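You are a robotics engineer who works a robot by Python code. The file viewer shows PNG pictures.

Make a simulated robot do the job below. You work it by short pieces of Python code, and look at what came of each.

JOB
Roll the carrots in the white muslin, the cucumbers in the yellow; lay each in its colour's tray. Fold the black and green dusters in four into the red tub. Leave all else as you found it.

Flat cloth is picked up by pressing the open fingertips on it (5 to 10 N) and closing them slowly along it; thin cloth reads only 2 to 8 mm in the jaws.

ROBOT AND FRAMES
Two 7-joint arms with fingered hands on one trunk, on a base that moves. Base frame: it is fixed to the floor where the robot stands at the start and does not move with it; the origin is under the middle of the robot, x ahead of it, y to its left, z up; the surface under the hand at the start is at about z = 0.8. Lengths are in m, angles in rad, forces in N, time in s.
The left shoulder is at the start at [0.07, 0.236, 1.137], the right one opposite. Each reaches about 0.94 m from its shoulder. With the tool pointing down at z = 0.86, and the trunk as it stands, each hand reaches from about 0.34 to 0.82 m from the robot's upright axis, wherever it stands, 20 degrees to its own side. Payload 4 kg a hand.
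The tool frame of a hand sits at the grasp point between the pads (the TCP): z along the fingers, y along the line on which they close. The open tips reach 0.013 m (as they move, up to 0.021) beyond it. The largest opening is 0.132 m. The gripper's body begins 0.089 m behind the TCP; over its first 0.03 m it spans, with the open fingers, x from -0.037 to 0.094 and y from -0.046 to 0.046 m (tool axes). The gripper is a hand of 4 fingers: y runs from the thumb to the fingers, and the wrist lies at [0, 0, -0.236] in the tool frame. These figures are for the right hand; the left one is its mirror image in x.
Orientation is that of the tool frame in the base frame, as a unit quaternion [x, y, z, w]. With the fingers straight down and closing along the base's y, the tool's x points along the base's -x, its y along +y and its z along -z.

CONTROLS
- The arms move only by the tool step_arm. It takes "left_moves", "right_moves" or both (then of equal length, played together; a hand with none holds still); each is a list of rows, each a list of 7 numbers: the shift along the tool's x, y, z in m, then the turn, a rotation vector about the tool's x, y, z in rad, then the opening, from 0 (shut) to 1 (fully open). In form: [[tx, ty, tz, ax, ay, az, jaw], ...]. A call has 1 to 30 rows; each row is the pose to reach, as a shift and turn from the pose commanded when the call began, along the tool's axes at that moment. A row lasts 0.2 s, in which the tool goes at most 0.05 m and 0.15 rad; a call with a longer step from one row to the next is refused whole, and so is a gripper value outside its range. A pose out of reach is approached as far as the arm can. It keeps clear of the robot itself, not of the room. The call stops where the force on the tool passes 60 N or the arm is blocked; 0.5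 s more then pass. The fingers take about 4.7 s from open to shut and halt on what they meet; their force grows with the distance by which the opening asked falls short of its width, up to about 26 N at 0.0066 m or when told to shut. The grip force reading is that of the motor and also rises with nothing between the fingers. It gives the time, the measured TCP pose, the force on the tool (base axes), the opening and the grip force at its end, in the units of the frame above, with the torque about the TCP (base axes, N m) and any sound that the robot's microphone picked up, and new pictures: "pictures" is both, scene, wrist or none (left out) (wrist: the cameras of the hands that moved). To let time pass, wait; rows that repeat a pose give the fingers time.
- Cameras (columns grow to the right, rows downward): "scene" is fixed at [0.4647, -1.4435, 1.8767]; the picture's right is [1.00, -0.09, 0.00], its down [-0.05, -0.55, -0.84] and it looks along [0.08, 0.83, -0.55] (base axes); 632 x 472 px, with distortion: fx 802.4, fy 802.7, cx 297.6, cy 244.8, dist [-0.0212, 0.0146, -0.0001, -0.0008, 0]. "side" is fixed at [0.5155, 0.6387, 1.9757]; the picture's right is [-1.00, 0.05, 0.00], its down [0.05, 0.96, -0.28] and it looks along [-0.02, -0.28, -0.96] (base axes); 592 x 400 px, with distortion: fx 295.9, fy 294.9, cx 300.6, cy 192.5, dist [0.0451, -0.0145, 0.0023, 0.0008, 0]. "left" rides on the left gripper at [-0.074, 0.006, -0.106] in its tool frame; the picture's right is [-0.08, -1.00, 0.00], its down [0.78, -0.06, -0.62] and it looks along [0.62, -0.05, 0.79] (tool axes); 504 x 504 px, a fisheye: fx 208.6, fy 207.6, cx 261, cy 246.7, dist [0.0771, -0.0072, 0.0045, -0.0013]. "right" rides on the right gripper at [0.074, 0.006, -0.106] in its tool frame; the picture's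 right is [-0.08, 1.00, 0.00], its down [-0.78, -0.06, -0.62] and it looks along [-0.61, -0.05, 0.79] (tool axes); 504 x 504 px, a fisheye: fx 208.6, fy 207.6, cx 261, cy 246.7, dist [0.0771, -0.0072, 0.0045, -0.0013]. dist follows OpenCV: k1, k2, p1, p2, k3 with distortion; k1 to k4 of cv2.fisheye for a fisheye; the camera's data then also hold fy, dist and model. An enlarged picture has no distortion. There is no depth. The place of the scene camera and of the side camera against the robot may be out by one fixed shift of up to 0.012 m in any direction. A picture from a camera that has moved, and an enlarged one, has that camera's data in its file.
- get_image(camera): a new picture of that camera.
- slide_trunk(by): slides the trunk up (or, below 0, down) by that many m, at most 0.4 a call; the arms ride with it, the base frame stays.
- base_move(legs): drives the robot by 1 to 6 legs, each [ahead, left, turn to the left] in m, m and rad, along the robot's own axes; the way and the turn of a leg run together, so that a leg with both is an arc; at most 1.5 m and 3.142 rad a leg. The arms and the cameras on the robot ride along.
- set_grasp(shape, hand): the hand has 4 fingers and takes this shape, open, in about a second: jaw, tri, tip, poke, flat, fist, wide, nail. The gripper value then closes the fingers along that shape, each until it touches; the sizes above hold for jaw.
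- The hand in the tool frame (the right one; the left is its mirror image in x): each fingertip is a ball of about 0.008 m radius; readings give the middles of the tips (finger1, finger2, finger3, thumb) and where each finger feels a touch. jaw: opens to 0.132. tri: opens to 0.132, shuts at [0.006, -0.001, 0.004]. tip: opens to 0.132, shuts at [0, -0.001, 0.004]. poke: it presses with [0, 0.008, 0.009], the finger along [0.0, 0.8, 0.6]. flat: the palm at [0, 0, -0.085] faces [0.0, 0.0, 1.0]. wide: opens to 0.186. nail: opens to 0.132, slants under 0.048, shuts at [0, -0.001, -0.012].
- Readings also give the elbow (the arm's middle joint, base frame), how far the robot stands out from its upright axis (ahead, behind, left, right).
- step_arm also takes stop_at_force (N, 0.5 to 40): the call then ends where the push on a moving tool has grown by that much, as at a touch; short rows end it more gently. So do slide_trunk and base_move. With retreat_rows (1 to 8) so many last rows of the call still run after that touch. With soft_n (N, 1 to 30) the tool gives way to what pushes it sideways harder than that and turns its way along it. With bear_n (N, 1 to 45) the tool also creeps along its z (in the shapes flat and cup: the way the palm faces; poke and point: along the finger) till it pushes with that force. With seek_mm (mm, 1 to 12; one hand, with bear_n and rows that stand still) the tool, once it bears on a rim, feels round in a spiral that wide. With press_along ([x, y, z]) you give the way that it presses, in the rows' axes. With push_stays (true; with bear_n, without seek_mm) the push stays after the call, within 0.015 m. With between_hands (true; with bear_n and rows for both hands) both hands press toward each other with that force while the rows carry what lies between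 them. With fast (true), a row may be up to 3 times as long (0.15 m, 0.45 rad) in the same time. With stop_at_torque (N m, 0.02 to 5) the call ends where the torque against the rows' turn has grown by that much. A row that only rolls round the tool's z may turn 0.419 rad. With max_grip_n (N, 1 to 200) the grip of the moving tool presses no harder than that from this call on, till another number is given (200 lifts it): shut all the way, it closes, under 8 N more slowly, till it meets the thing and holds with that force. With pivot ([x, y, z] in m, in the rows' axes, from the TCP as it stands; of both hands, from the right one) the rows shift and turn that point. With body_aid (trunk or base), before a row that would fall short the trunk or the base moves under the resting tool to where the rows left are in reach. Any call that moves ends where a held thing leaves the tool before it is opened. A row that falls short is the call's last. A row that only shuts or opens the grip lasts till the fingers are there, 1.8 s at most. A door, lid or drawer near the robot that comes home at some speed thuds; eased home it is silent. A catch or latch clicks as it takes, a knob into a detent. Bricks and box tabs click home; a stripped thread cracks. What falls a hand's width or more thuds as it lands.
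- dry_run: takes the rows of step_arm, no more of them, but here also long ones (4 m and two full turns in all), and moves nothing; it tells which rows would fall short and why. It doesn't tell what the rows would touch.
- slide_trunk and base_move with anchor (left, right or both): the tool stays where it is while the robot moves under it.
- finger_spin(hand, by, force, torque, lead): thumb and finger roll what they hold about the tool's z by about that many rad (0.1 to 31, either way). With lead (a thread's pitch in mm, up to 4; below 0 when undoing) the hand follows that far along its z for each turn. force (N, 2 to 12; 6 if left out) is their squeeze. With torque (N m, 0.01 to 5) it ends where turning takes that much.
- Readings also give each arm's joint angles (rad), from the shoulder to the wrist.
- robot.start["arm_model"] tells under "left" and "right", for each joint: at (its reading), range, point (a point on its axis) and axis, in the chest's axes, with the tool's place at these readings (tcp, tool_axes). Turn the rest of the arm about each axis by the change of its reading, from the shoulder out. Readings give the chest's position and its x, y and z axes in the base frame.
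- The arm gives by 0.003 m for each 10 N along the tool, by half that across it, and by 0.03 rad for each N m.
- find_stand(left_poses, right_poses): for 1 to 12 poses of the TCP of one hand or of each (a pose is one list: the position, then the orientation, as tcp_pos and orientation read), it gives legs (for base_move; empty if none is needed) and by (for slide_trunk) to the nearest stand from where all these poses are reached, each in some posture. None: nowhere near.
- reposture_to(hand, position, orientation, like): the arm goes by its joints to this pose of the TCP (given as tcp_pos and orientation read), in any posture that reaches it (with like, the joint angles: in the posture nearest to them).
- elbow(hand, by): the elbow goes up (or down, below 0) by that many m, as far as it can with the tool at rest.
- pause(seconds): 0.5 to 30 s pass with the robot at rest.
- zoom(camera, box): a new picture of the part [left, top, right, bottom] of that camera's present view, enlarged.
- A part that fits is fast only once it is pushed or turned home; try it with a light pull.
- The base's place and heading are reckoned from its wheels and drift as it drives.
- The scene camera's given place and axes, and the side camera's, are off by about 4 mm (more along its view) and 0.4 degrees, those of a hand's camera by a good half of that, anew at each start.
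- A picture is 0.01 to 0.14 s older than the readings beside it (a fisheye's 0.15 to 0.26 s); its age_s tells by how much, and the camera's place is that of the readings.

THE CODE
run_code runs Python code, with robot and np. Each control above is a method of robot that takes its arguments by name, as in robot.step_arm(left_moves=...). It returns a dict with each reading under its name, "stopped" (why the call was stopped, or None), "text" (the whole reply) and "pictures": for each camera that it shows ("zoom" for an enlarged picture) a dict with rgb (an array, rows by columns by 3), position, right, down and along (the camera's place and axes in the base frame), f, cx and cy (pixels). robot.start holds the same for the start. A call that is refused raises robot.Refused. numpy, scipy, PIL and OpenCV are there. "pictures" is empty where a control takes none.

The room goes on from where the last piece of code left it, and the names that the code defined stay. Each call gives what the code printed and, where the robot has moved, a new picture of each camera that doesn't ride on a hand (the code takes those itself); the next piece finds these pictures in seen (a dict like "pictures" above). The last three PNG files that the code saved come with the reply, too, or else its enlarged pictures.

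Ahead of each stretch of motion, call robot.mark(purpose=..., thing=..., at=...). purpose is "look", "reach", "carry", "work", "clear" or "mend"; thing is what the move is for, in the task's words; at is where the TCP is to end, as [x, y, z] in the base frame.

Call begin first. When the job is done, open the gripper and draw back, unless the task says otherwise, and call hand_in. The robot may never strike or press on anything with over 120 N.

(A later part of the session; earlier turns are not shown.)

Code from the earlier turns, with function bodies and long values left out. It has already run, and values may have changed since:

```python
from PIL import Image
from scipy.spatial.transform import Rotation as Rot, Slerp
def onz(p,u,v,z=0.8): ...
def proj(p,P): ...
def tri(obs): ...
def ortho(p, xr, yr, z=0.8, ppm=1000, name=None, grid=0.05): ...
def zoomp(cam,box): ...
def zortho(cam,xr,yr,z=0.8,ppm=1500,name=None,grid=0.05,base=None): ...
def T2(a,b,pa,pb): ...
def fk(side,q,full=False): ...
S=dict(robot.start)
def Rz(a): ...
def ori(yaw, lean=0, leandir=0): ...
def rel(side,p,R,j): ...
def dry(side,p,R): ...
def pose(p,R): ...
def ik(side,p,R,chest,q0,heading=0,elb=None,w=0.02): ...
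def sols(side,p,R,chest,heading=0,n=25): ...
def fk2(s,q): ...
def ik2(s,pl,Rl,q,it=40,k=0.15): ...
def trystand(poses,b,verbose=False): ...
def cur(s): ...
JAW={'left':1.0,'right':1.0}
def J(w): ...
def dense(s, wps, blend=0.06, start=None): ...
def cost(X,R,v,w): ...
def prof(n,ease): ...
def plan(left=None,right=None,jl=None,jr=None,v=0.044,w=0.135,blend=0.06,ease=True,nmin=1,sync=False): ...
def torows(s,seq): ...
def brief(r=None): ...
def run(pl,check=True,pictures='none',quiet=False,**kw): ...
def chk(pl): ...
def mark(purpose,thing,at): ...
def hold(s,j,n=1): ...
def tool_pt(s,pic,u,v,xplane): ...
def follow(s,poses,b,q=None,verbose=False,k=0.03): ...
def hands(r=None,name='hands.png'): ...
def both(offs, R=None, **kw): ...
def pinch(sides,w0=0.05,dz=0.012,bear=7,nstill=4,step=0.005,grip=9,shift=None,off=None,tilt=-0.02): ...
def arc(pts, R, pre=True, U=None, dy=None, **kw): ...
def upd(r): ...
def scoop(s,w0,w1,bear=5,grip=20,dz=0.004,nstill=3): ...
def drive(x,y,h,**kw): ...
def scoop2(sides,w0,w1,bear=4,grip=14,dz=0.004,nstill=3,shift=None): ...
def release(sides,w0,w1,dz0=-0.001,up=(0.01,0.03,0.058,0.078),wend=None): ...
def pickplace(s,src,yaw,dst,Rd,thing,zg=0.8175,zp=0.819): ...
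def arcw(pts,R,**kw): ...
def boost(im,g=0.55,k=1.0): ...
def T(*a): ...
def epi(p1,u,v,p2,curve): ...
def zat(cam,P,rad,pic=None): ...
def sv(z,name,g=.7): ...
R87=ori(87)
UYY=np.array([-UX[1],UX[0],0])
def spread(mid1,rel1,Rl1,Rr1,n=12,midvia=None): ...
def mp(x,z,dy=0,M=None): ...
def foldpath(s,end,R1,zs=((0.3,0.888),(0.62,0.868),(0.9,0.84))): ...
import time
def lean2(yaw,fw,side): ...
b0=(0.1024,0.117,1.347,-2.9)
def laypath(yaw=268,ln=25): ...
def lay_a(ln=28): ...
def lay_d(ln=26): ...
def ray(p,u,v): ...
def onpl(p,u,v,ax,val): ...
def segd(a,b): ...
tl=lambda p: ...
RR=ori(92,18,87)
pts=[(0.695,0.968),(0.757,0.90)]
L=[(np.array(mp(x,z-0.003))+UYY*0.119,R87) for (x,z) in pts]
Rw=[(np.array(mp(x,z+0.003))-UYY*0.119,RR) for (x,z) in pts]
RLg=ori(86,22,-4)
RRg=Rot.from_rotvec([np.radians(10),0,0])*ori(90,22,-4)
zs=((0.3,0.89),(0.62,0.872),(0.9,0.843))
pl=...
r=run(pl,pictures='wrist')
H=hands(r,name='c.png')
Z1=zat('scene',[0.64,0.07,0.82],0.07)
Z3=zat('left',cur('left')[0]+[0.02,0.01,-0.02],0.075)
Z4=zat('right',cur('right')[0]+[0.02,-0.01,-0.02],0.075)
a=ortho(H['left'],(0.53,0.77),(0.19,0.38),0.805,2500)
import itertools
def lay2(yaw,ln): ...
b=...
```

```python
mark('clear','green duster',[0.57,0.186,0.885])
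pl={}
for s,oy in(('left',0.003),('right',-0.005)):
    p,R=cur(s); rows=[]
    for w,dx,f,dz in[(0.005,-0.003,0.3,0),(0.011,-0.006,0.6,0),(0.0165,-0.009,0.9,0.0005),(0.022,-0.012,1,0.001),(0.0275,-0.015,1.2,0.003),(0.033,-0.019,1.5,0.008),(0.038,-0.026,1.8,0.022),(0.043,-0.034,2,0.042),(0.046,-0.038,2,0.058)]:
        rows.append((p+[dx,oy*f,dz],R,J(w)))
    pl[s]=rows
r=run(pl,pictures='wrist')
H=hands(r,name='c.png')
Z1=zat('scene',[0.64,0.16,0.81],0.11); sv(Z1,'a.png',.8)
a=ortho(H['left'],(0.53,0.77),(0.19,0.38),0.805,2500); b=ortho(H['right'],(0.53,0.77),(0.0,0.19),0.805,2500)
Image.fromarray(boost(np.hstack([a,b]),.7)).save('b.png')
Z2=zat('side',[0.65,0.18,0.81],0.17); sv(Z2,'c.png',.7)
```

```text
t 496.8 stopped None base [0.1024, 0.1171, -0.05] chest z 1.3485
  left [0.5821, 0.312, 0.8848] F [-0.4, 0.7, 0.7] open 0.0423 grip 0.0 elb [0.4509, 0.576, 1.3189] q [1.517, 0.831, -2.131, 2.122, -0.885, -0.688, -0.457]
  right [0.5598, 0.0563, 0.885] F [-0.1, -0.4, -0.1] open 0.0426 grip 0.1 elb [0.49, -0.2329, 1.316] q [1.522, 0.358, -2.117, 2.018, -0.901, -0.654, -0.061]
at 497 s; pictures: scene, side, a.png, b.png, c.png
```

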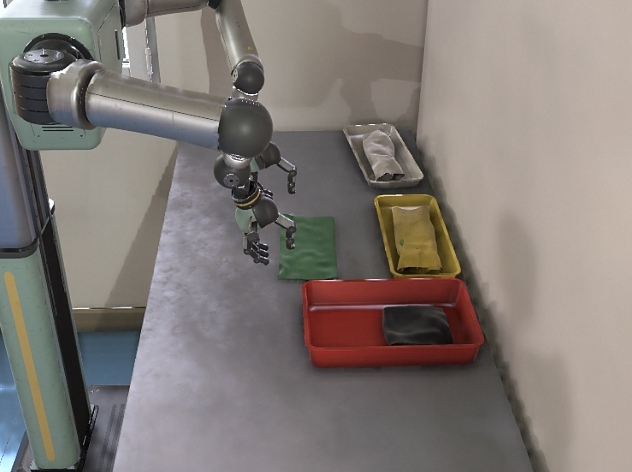

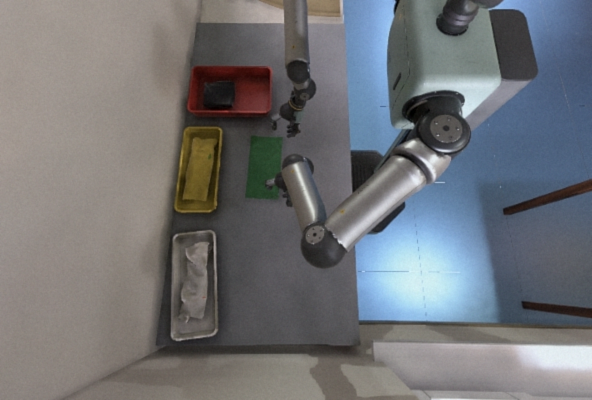

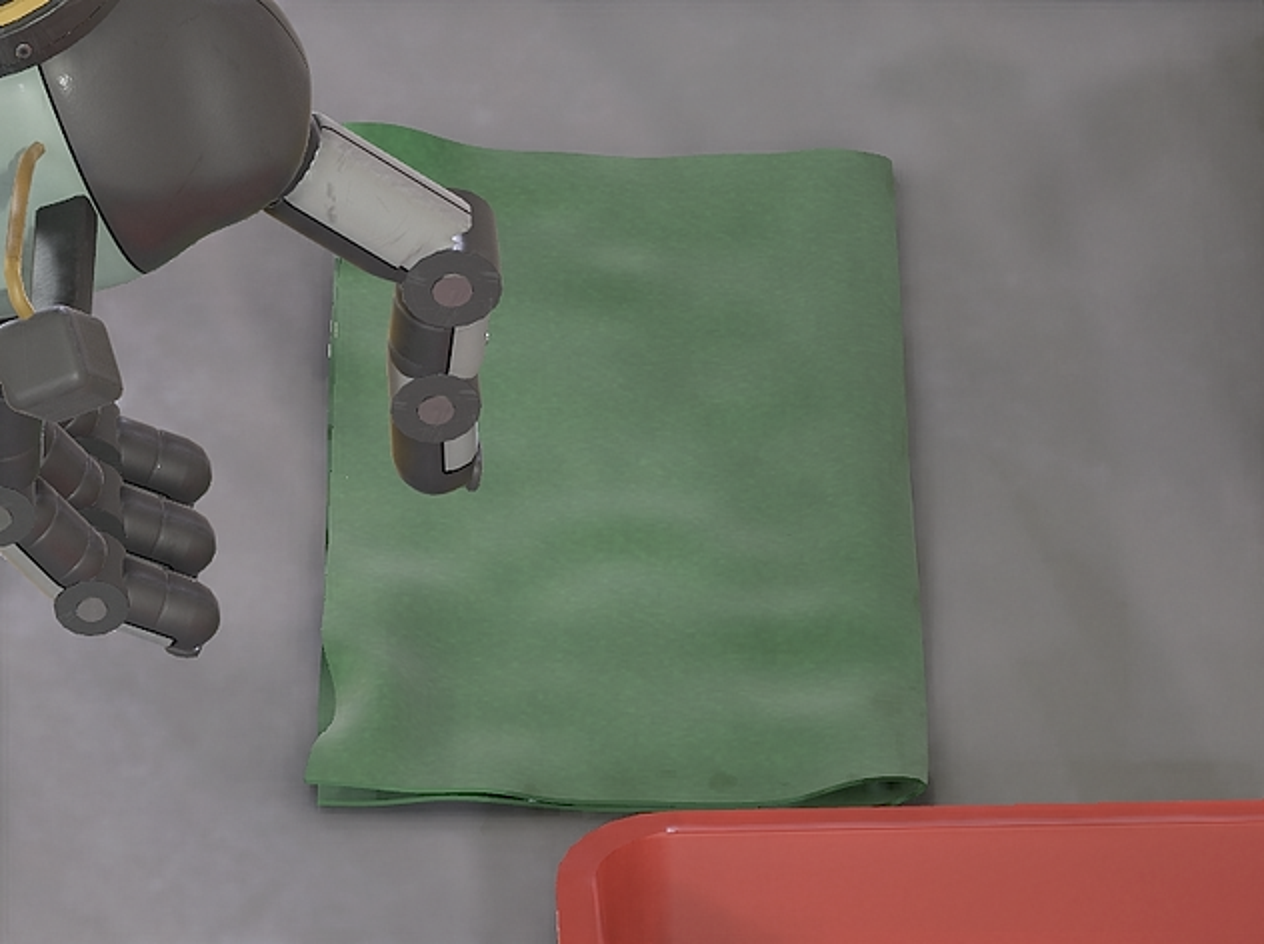

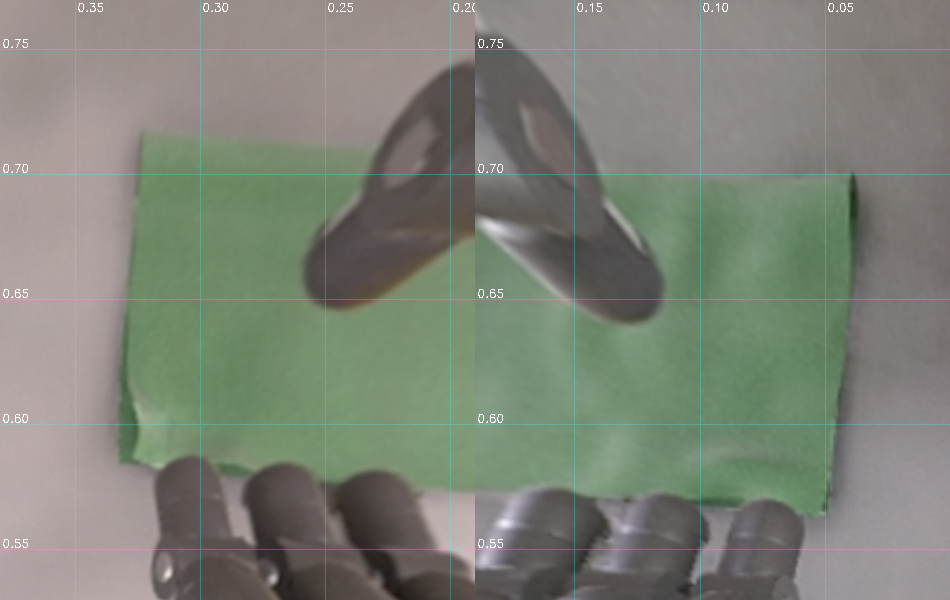

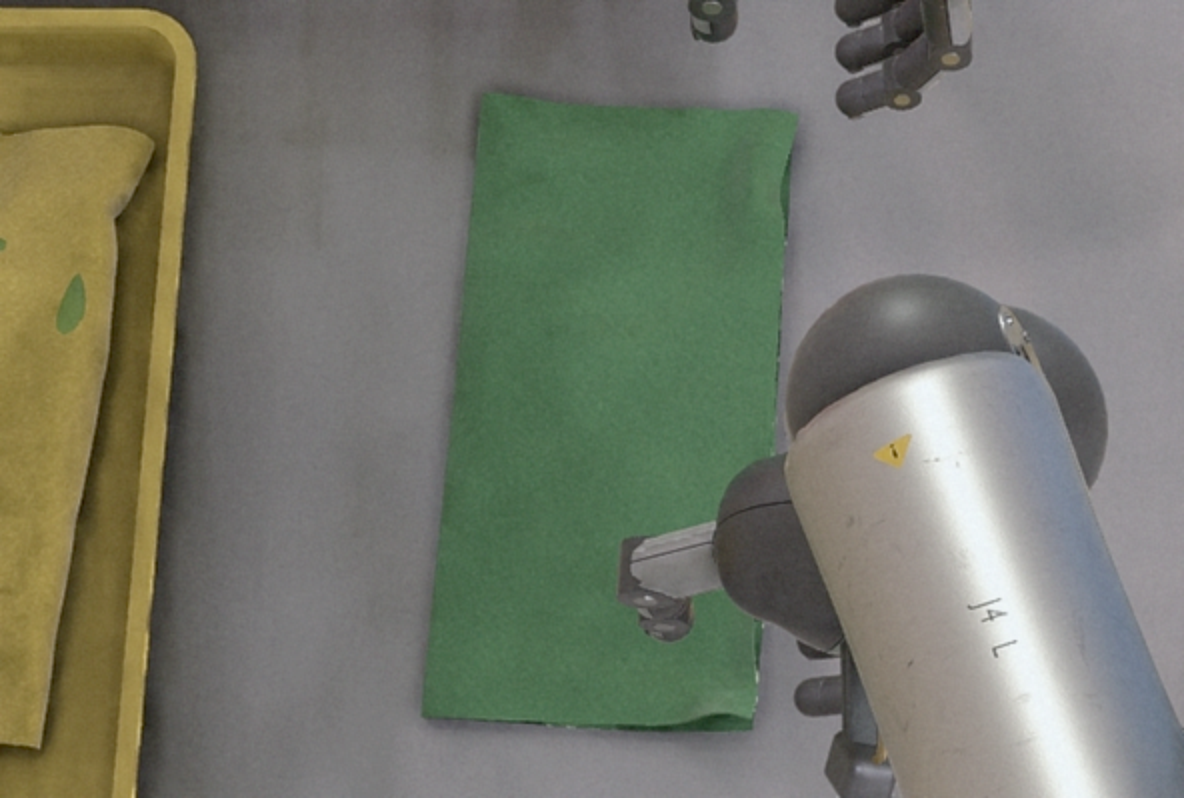

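```python
RP=ori(176.3); tgt=(0.641,0.192,0.834)
mark('reach','green duster: middle line',list(tgt))
j0=JAW['right']; jl0=JAW['left']
way=[((0.60,0.12,0.895),ori(135,8,30)),((0.638,0.185,0.87),RP),(tgt,RP)]
pl=plan(right=way,left=[((0.53,0.37,0.94),ori(87,14,-3)),((0.49,0.40,0.98),ori(87,8,-1))],jr=lambda f:j0+(J(0.058)-j0)*min(1,f*1.5),jl=lambda f:jl0+(J(0.10)-jl0)*f,blend=0.04); print(len(pl['right']))
print([round(segd(a,b),3) for a,b in zip(pl['left'],pl['right'])])
lay=[((0.66,0.12,0.96),ori(176.5,10,87)),((0.69,-0.02,0.95),ori(177,22,87)),((0.694,-0.11,0.885),ori(177,24,87)),((0.694,-0.173,0.829),ori(177,20,87))]
print(follow('right',way+lay,b0,verbose=True))
r=run(pl,pictures='wrist')
PR=r['pictures']['right']; sv(PR,'a.png',.7)
ortho(PR,(0.52,0.78),(0.0,0.36),0.806,2500,'b.png')
print(S['right_fingertips'])
```

```text
14
[np.float64(0.255), np.float64(0.252), np.float64(0.25), np.float64(0.249), np.float64(0.249), np.float64(0.249), np.float64(0.249), np.float64(0.249), np.float64(0.249), np.float64(0.249), np.float64(0.251), np.float64(0.255), np.float64(0.255), np.float64(0.257)]
right [0.6   0.12  0.895] [ 1.603  0.085 -2.087  1.599 -0.976 -0.091 -0.899] 0.0 [ 0.508 -0.142  1.344]
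right [0.638 0.185 0.87 ] [ 1.491 -0.243 -2.115  1.002 -1.081  0.208 -1.81 ] 0.0 [ 0.493 -0.029  1.306]
right [0.641 0.192 0.834] [ 1.349 -0.291 -2.044  0.797 -1.131  0.123 -1.962] 0.0 [ 0.48  -0.011  1.263]
right [0.66 0.12 0.96] [ 1.633  0.141 -1.941  1.376 -1.062  0.184 -1.859] 0.0 [ 0.506 -0.159  1.358]
right [ 0.69 -0.02  0.95] [ 1.586  0.548 -1.95   1.432 -0.898  0.298 -2.19 ] 0.0 [ 0.463 -0.293  1.341]
right [ 0.694 -0.11   0.885] [ 1.481  0.641 -2.02   1.268 -0.796  0.398 -2.411] 0.0 [ 0.443 -0.321  1.308]
right [ 0.694 -0.173  0.829] [ 1.404  0.613 -2.096  1.085 -0.754  0.442 -2.524] 0.0 [ 0.444 -0.314  1.282]
(np.float64(0.1107955703157843), np.float64(-0.011270925211649088))
t 500.8 stopped None base [0.1024, 0.1171, -0.05] chest z 1.3472
  left [0.4893, 0.4007, 0.9802] F [-0.2, 0.4, 0.7] open 0.0998 grip 0.1 elb [0.355, 0.6539, 1.3731] q [1.843, 1.189, -2.121, 2.421, -1.25, -0.286, -0.4]
  right [0.6399, 0.1928, 0.8347] F [-0.1, 0.0, 0.1] open 0.0569 grip 0.0 elb [0.489, -0.015, 1.285] q [1.433, -0.281, -2.173, 0.934, -1.021, 0.206, -1.812]
[[0.0231, 0.0368, 0.005], [-0.0001, 0.0363, 0.0049], [-0.0227, 0.0369, 0.0055], [0.0007, -0.0382, 0.0038]]
at 501 s; pictures: scene, side, a.png, b.png
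```

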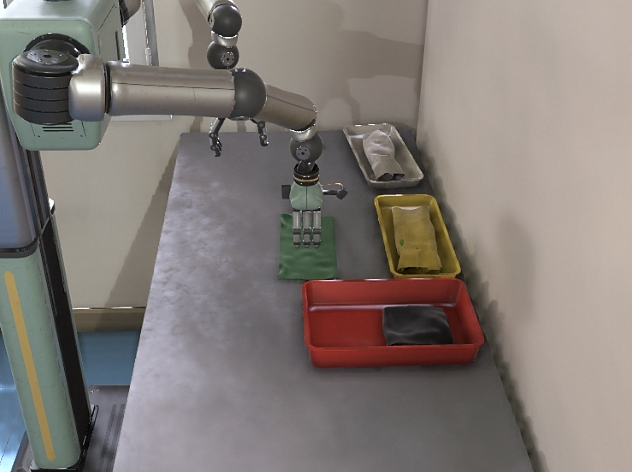

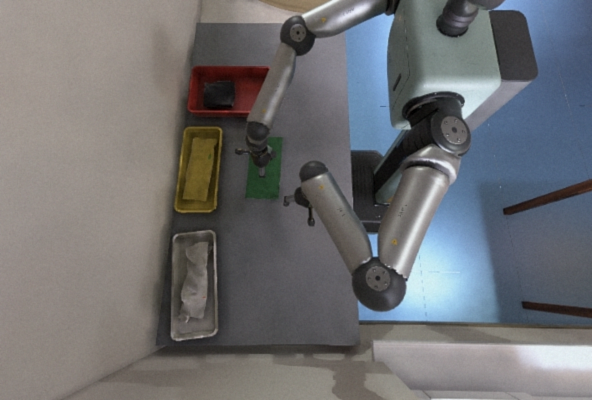

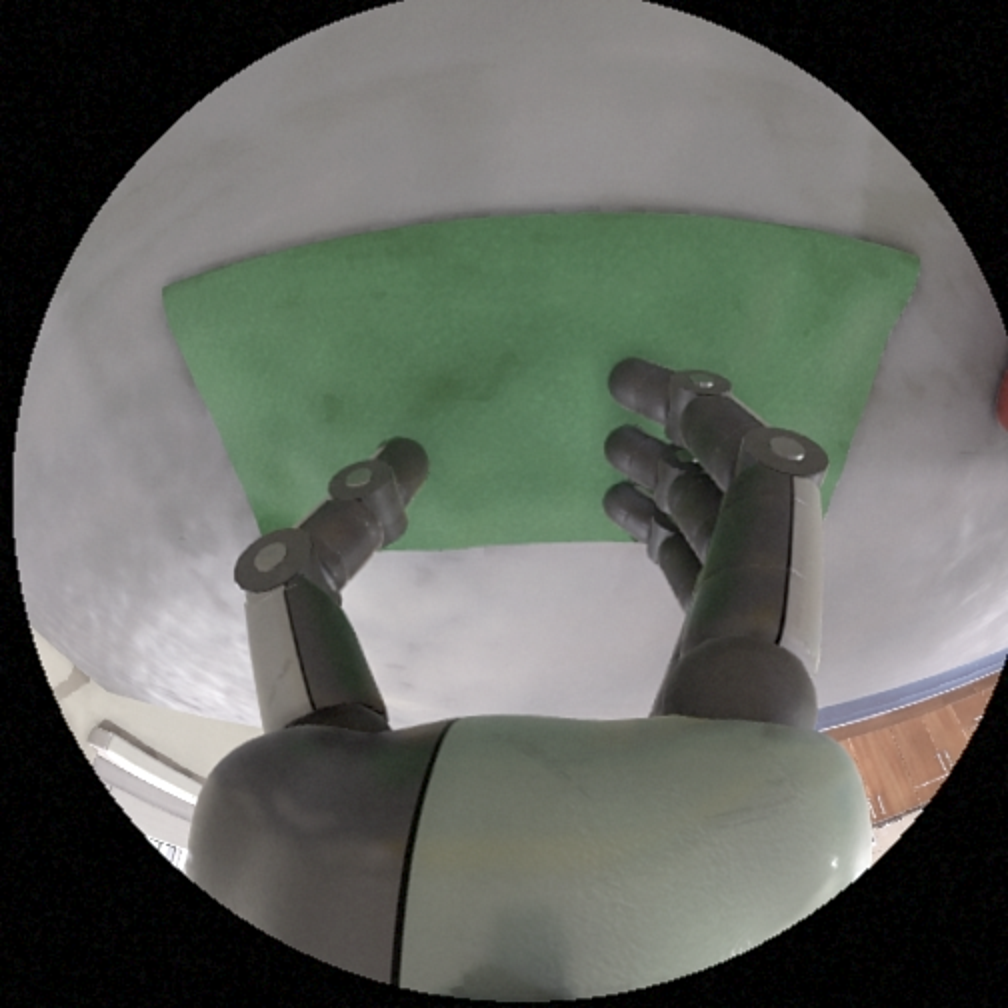

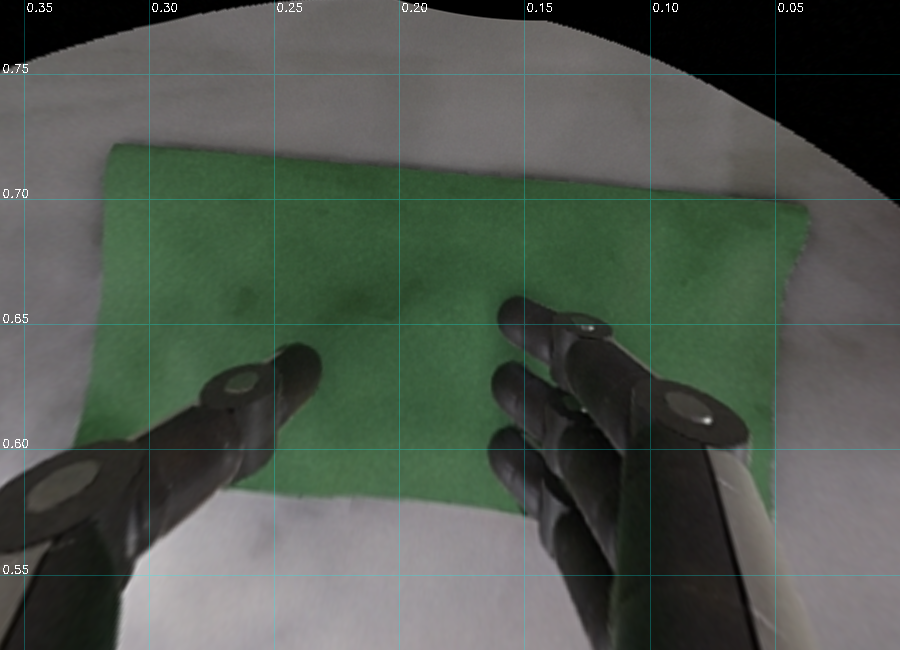

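```python
mark('work','green duster: pinch the middle line',[0.645,0.204,0.816])
r=pinch(['right'],w0=0.057,dz=0.015,bear=8,shift={'right':-0.012},off={'right':(0.005,0.0005)})
PR=r['pictures']['right']; sv(PR,'a.png',.7)
Z2=zat('side',[0.645,0.19,0.81],0.14); sv(Z2,'b.png',.7)
Z3=zat('left',[0.645,0.19,0.81],0.14); sv(Z3,'c.png',.7)
```

```text
t 504.9 stopped None base [0.1024, 0.1171, -0.05] chest z 1.3474
  left [0.489, 0.4006, 0.9803] F [-0.4, 0.5, 0.5] open 0.0998 grip 0.1 elb [0.3558, 0.6541, 1.373] q [1.843, 1.187, -2.121, 2.419, -1.248, -0.284, -0.401]
  right [0.6472, 0.2029, 0.8167] F [-0.4, -1.8, 8.7] open 0.0162 grip 8.5 elb [0.4711, 0.0181, 1.264] q [1.365, -0.387, -2.253, 0.726, -1.021, 0.283, -1.866]
right [[0.023, 0.0128, 0.0046], [0.0001, 0.014, 0.0038], [-0.0224, 0.014, 0.0041], [0.0006, -0.0113, 0.0013]]
at 505 s; pictures: scene, side, a.png, b.png, c.png
```

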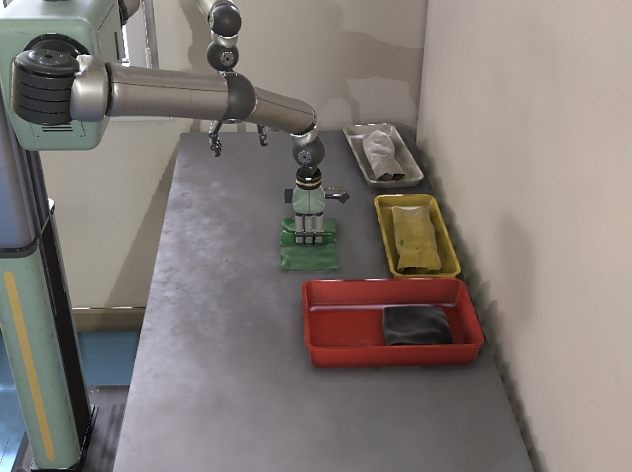

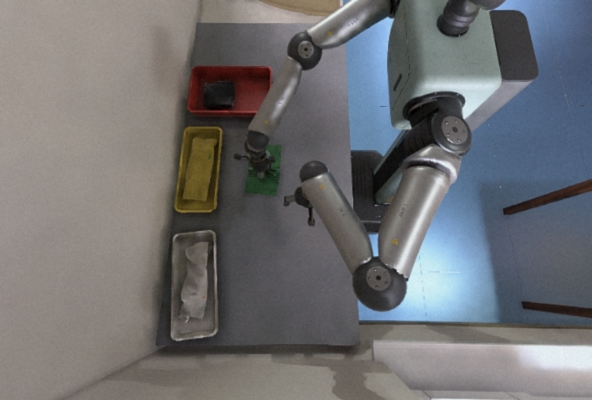

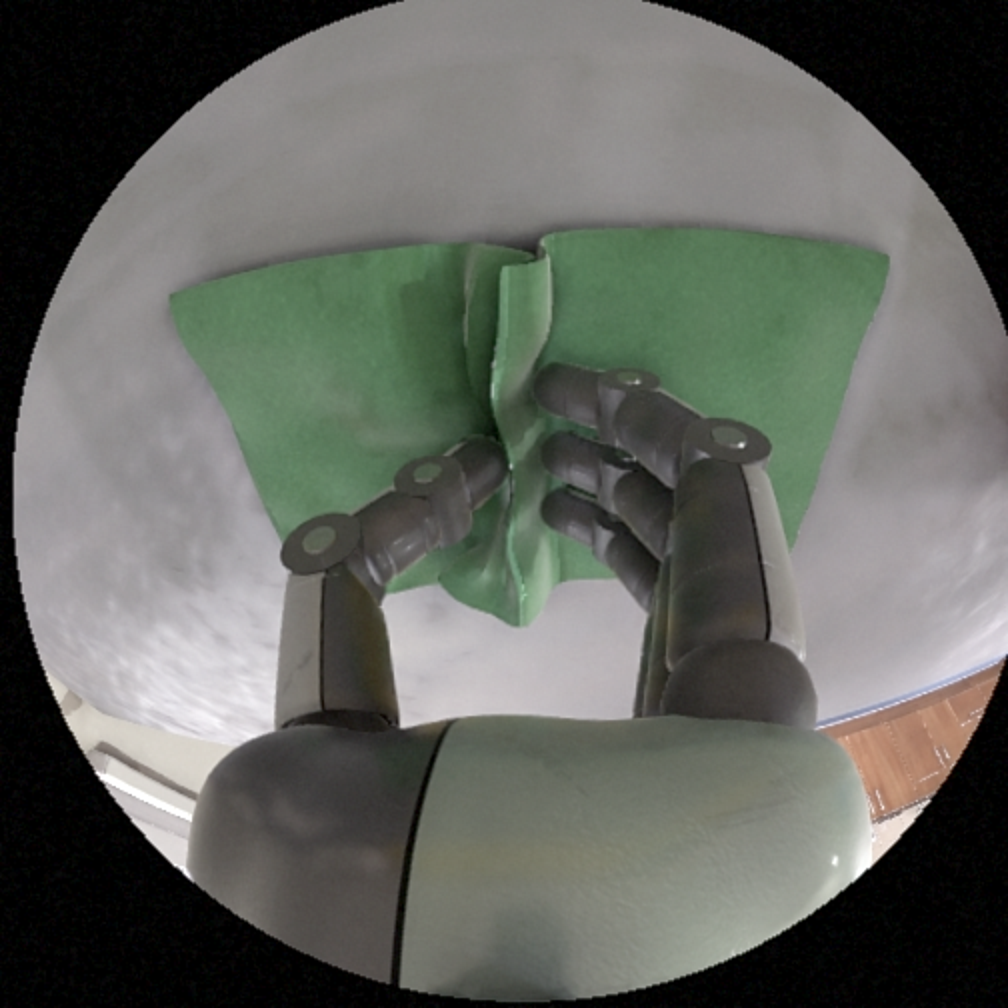

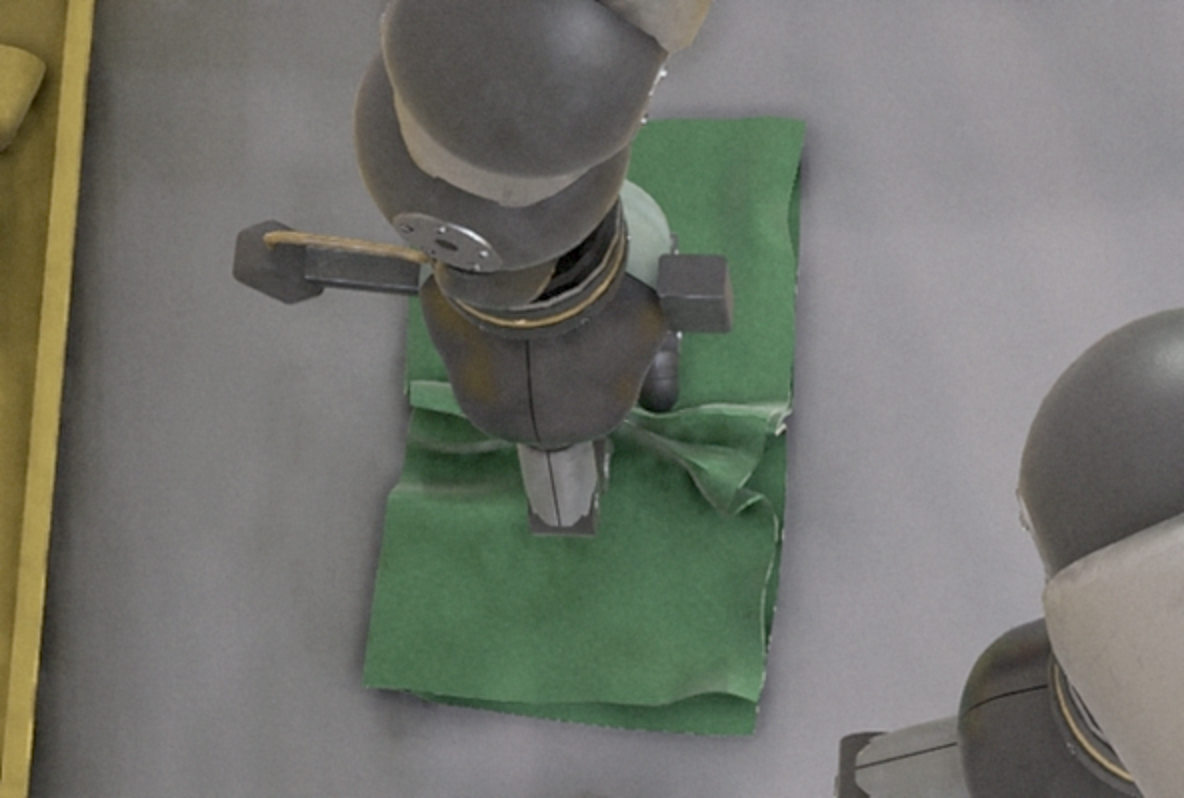

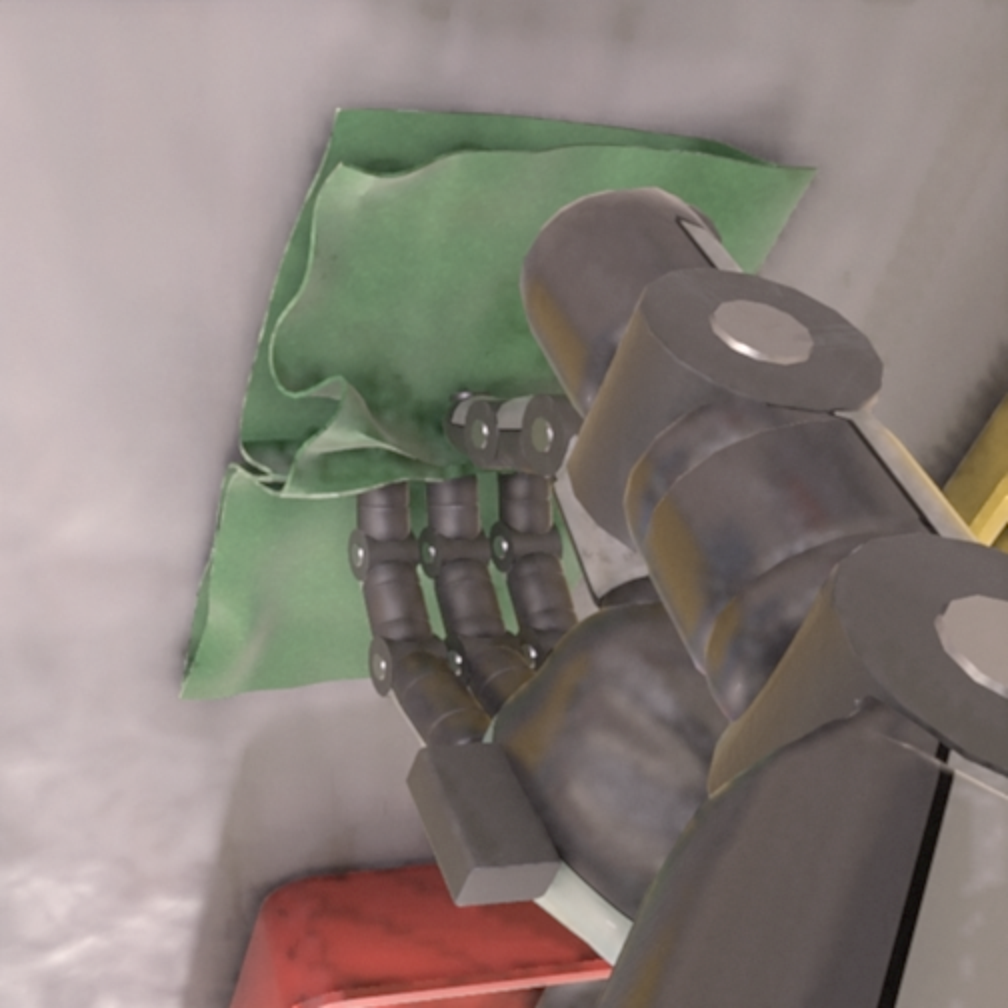

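```python
RT=ori(177,22,87)
mark('carry','green duster',[0.694,-0.173,0.829])
p,R0=cur('right')
way=[((0.648,0.197,0.925),ori(176.3,3,87)),((0.675,0.11,0.965),ori(176.6,14,87)),((0.694,0.025,0.955),RT)]
pl=plan(right=way,v=0.028,w=0.12,blend=0.06)
pl['right']=[(p+[0,0,0.002],R0,0.0),(p+[0,0,0.004],R0,0.0)]+pl['right']; print(len(pl['right']))
r=run(pl,pictures='wrist'); print(S['right_fingertips'])
time.sleep(0.5)
PR=robot.get_image(camera='right')['pictures']['right']
Z1=zat('scene',[0.694,0.03,0.91],0.10); sv(Z1,'a.png',.8)
Z2=zat('side',[0.694,0.03,0.91],0.12); sv(Z2,'b.png',.7)
Z3=zat('left',[0.694,0.03,0.91],0.11); sv(Z3,'c.png',.7)
```

```text
14
t 508.8 stopped None base [0.1024, 0.1171, -0.05] chest z 1.3478
  left [0.4893, 0.4005, 0.9803] F [-0.5, 0.6, 0.4] open 0.0998 grip 0.2 elb [0.3542, 0.6552, 1.3728] q [1.843, 1.194, -2.122, 2.419, -1.246, -0.288, -0.407]
  right [0.6941, 0.0249, 0.9509] F [-0.1, 0.1, 0.1] open 0.0058 grip 9.6 elb [0.477, -0.2689, 1.34] q [1.58, 0.475, -1.929, 1.429, -0.89, 0.272, -2.122]
[[0.0226, 0.006, 0.004], [0.0004, 0.0134, 0.0066], [-0.0236, 0.0079, 0.0032], [-0.0006, -0.008, 0.0005]]
at 510 s; pictures: scene, side, a.png, b.png, c.png
```

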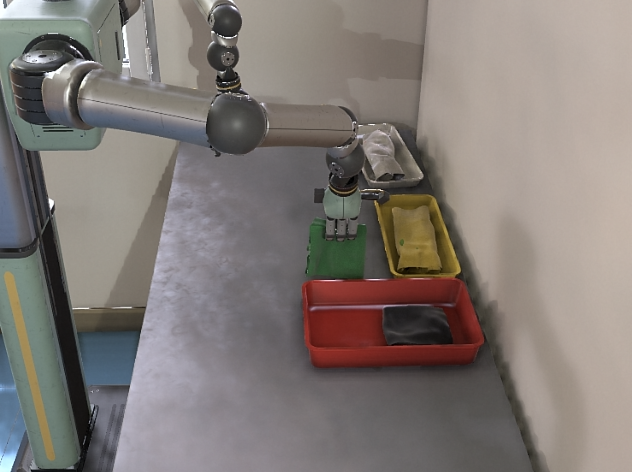

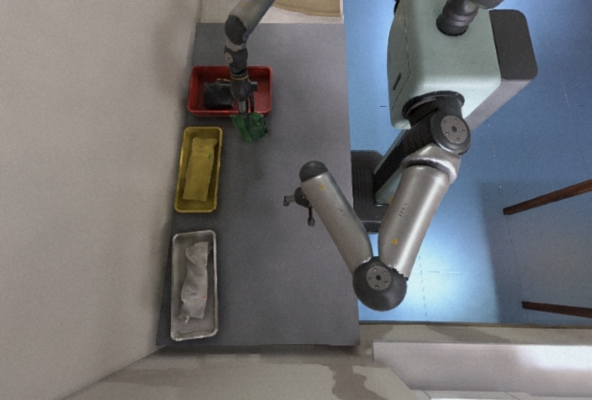

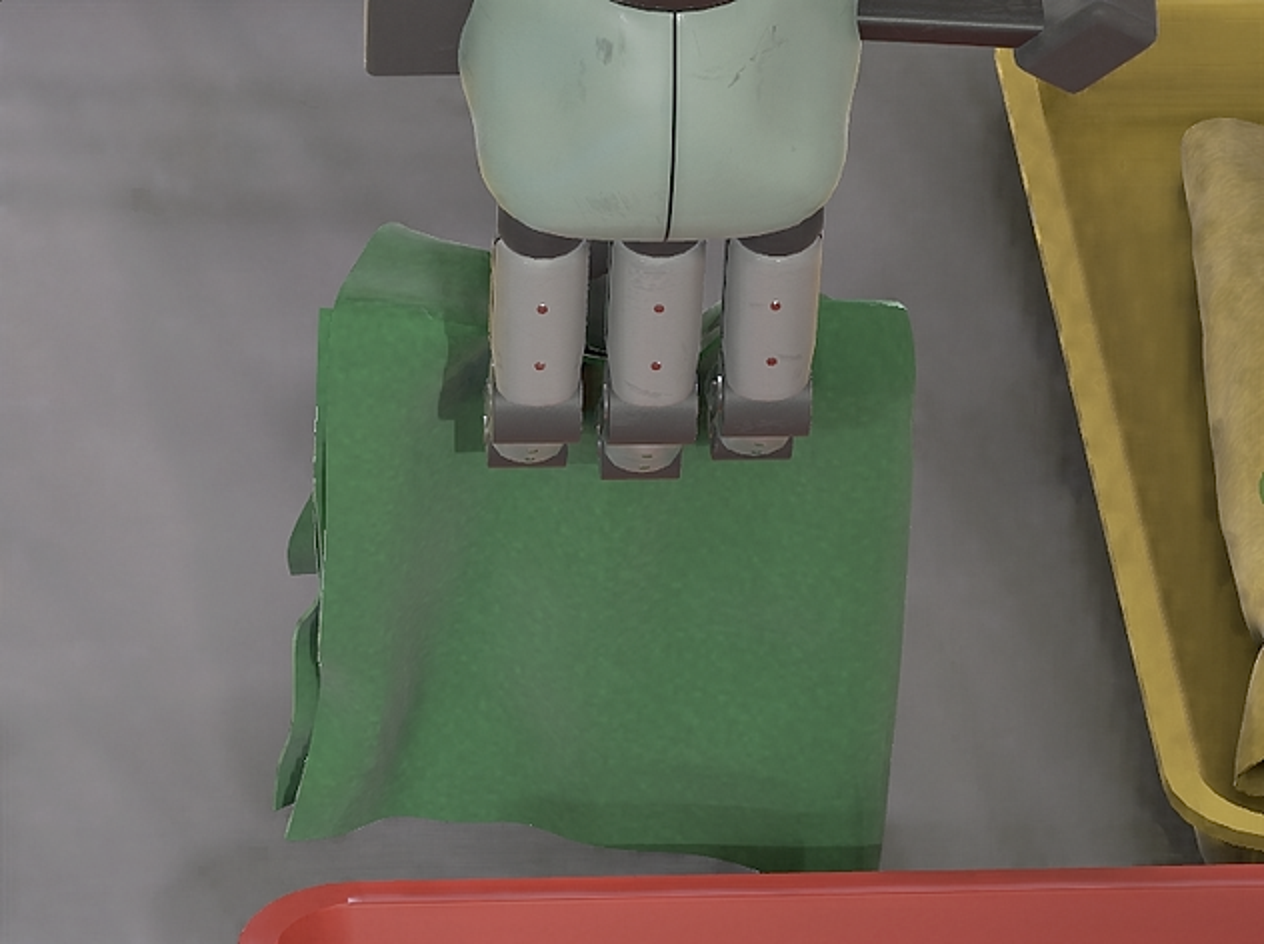

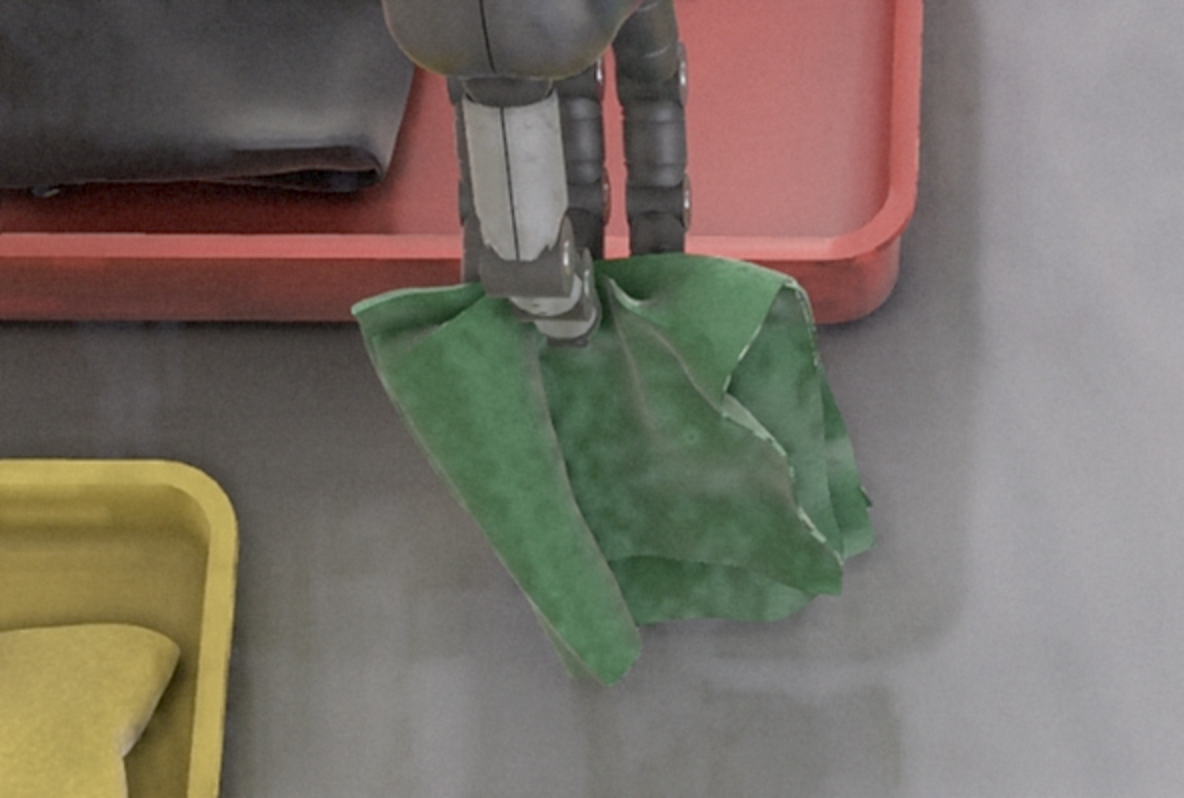

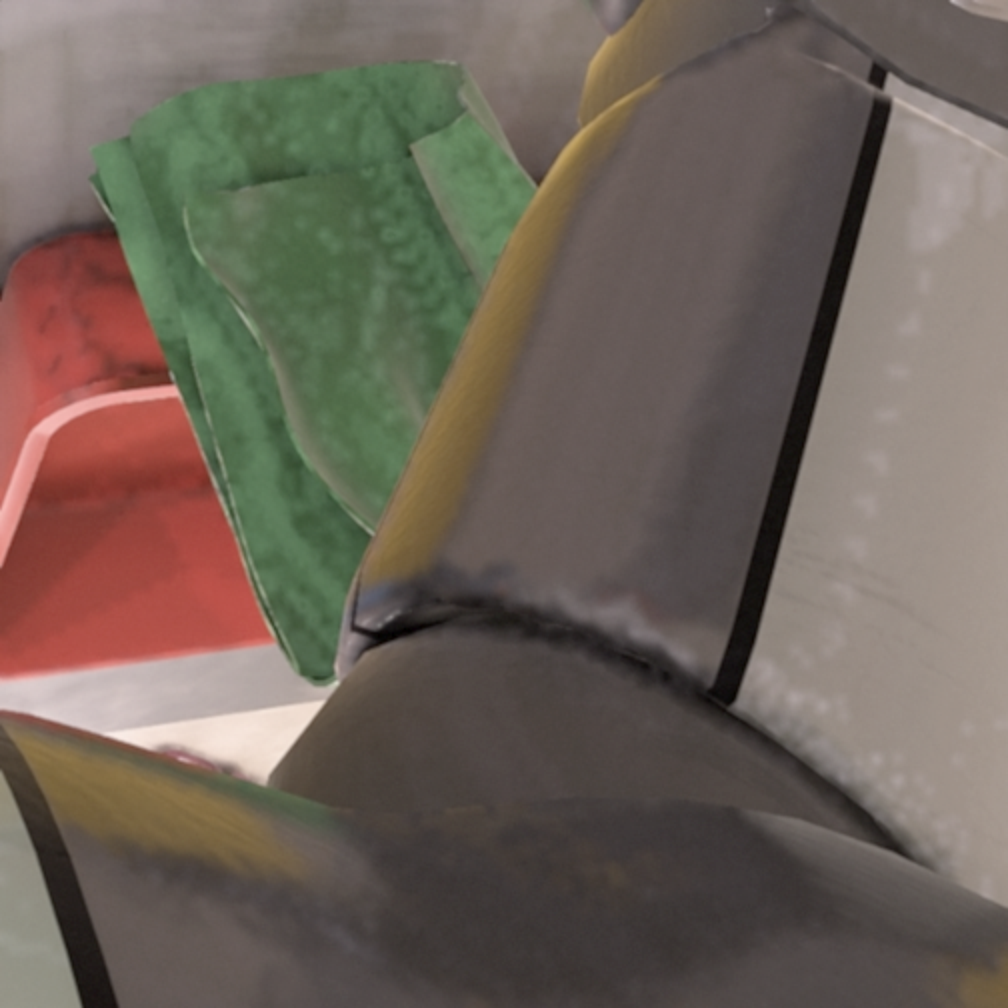

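```python
Z4=zat('right',[0.70,0.05,0.90],0.10); sv(Z4,'a.png',.7)
ortho(PR,(0.57,0.85),(-0.32,0.02),0.862,2200,'b.png')
ortho(PR,(0.57,0.85),(-0.32,0.02),0.805,2200,'c.png')
print(T((Z2,612,683),(Z3,412,143)),T((Z2,575,678),(Z3,470,112)),T((Z2,840,593),(Z3,187,207)),T((Z2,790,618),(Z3,135,128)),T((Z2,872,548),(Z3,95,150)))
```

```text
(array([0.695, 0.091, 0.863]), [0.0036046033583016735, 0.003604603358301838]) (array([0.71 , 0.089, 0.858]), [0.0009839367809993092, 0.0009839367809992936]) (array([0.632, 0.07 , 0.864]), [0.0027120439945056613, 0.002712043994505528]) (array([0.643, 0.053, 0.826]), [0.00690512889336728, 0.006905128893367302]) (array([0.626, 0.034, 0.824]), [0.0026381795547558012, 0.002638179554755715])
at 510 s; pictures: a.png, b.png, c.png
```

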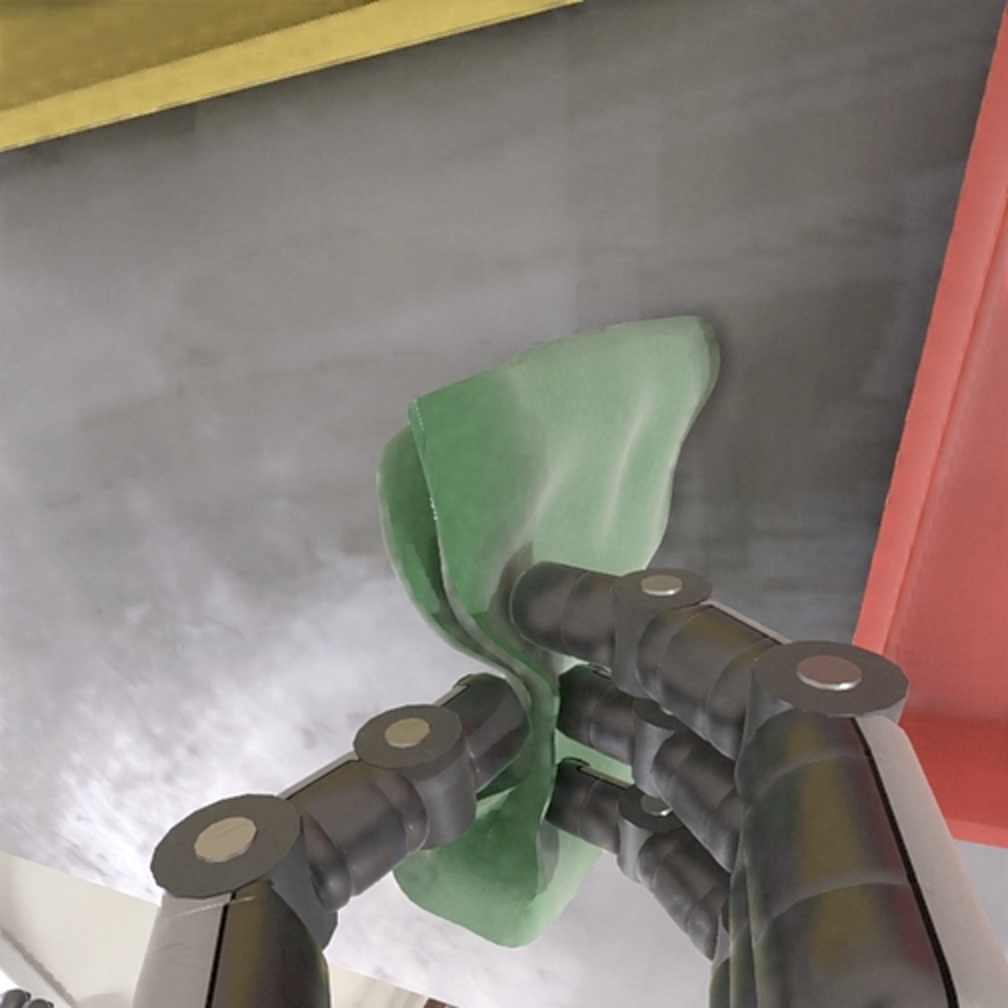

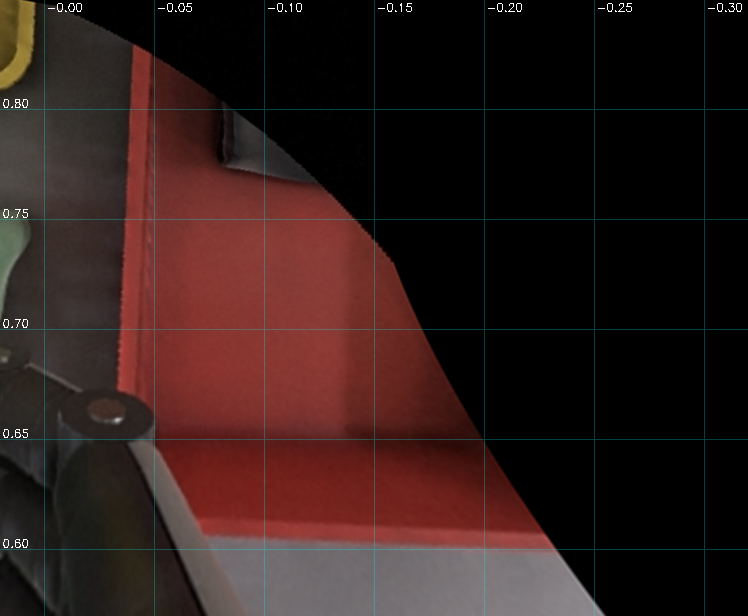

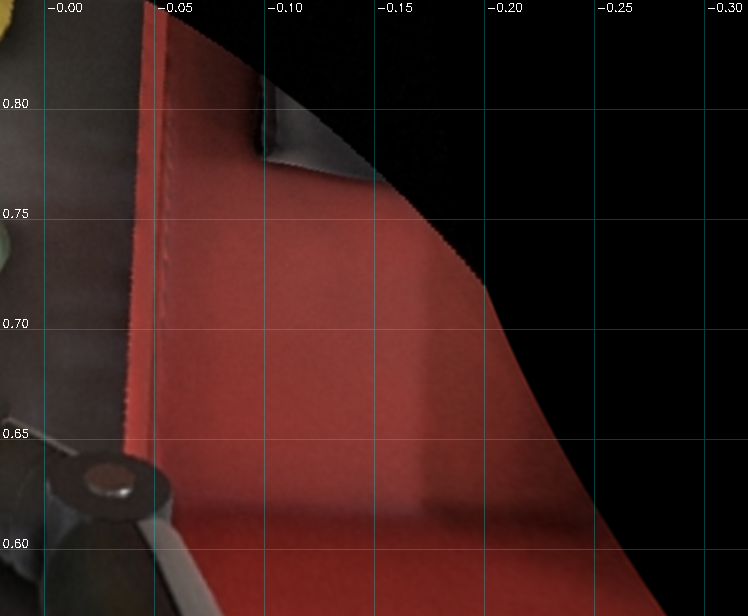

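```python
way=[((0.694,-0.03,0.945),ori(177,36,87)),((0.693,-0.075,0.916),ori(177,44,87)),((0.692,-0.108,0.892),ori(177,42,87))]
print(follow('right',way,b0))
pl=plan(right=way,v=0.02,blend=0.025); print(len(pl['right']))
r=run(pl,pictures='wrist')
Z1=zat('scene',[0.694,-0.06,0.87],0.085); sv(Z1,'a.png',.8)
Z2=zat('side',[0.694,-0.06,0.87],0.10); sv(Z2,'b.png',.7)
Z4=zat('right',[0.70,-0.06,0.87],0.09); sv(Z4,'c.png',.7)
```

```text
(np.float64(0.5473837166900939), np.float64(-0.3283679182174777))
9
t 513.3 stopped None base [0.1024, 0.1171, -0.05] chest z 1.3477
  left [0.4894, 0.3998, 0.9804] F [-0.3, 0.6, 0.7] open 0.0998 grip 0.1 elb [0.3542, 0.6552, 1.3728] q [1.843, 1.192, -2.122, 2.419, -1.246, -0.286, -0.407]
  right [0.6921, -0.1071, 0.8916] F [-0.4, 0.1, 0.1] open 0.0053 grip 9.0 elb [0.417, -0.3481, 1.282] q [1.374, 0.747, -1.953, 1.208, -0.616, 0.663, -2.492]
at 513 s; pictures: scene, side, a.png, b.png, c.png
```

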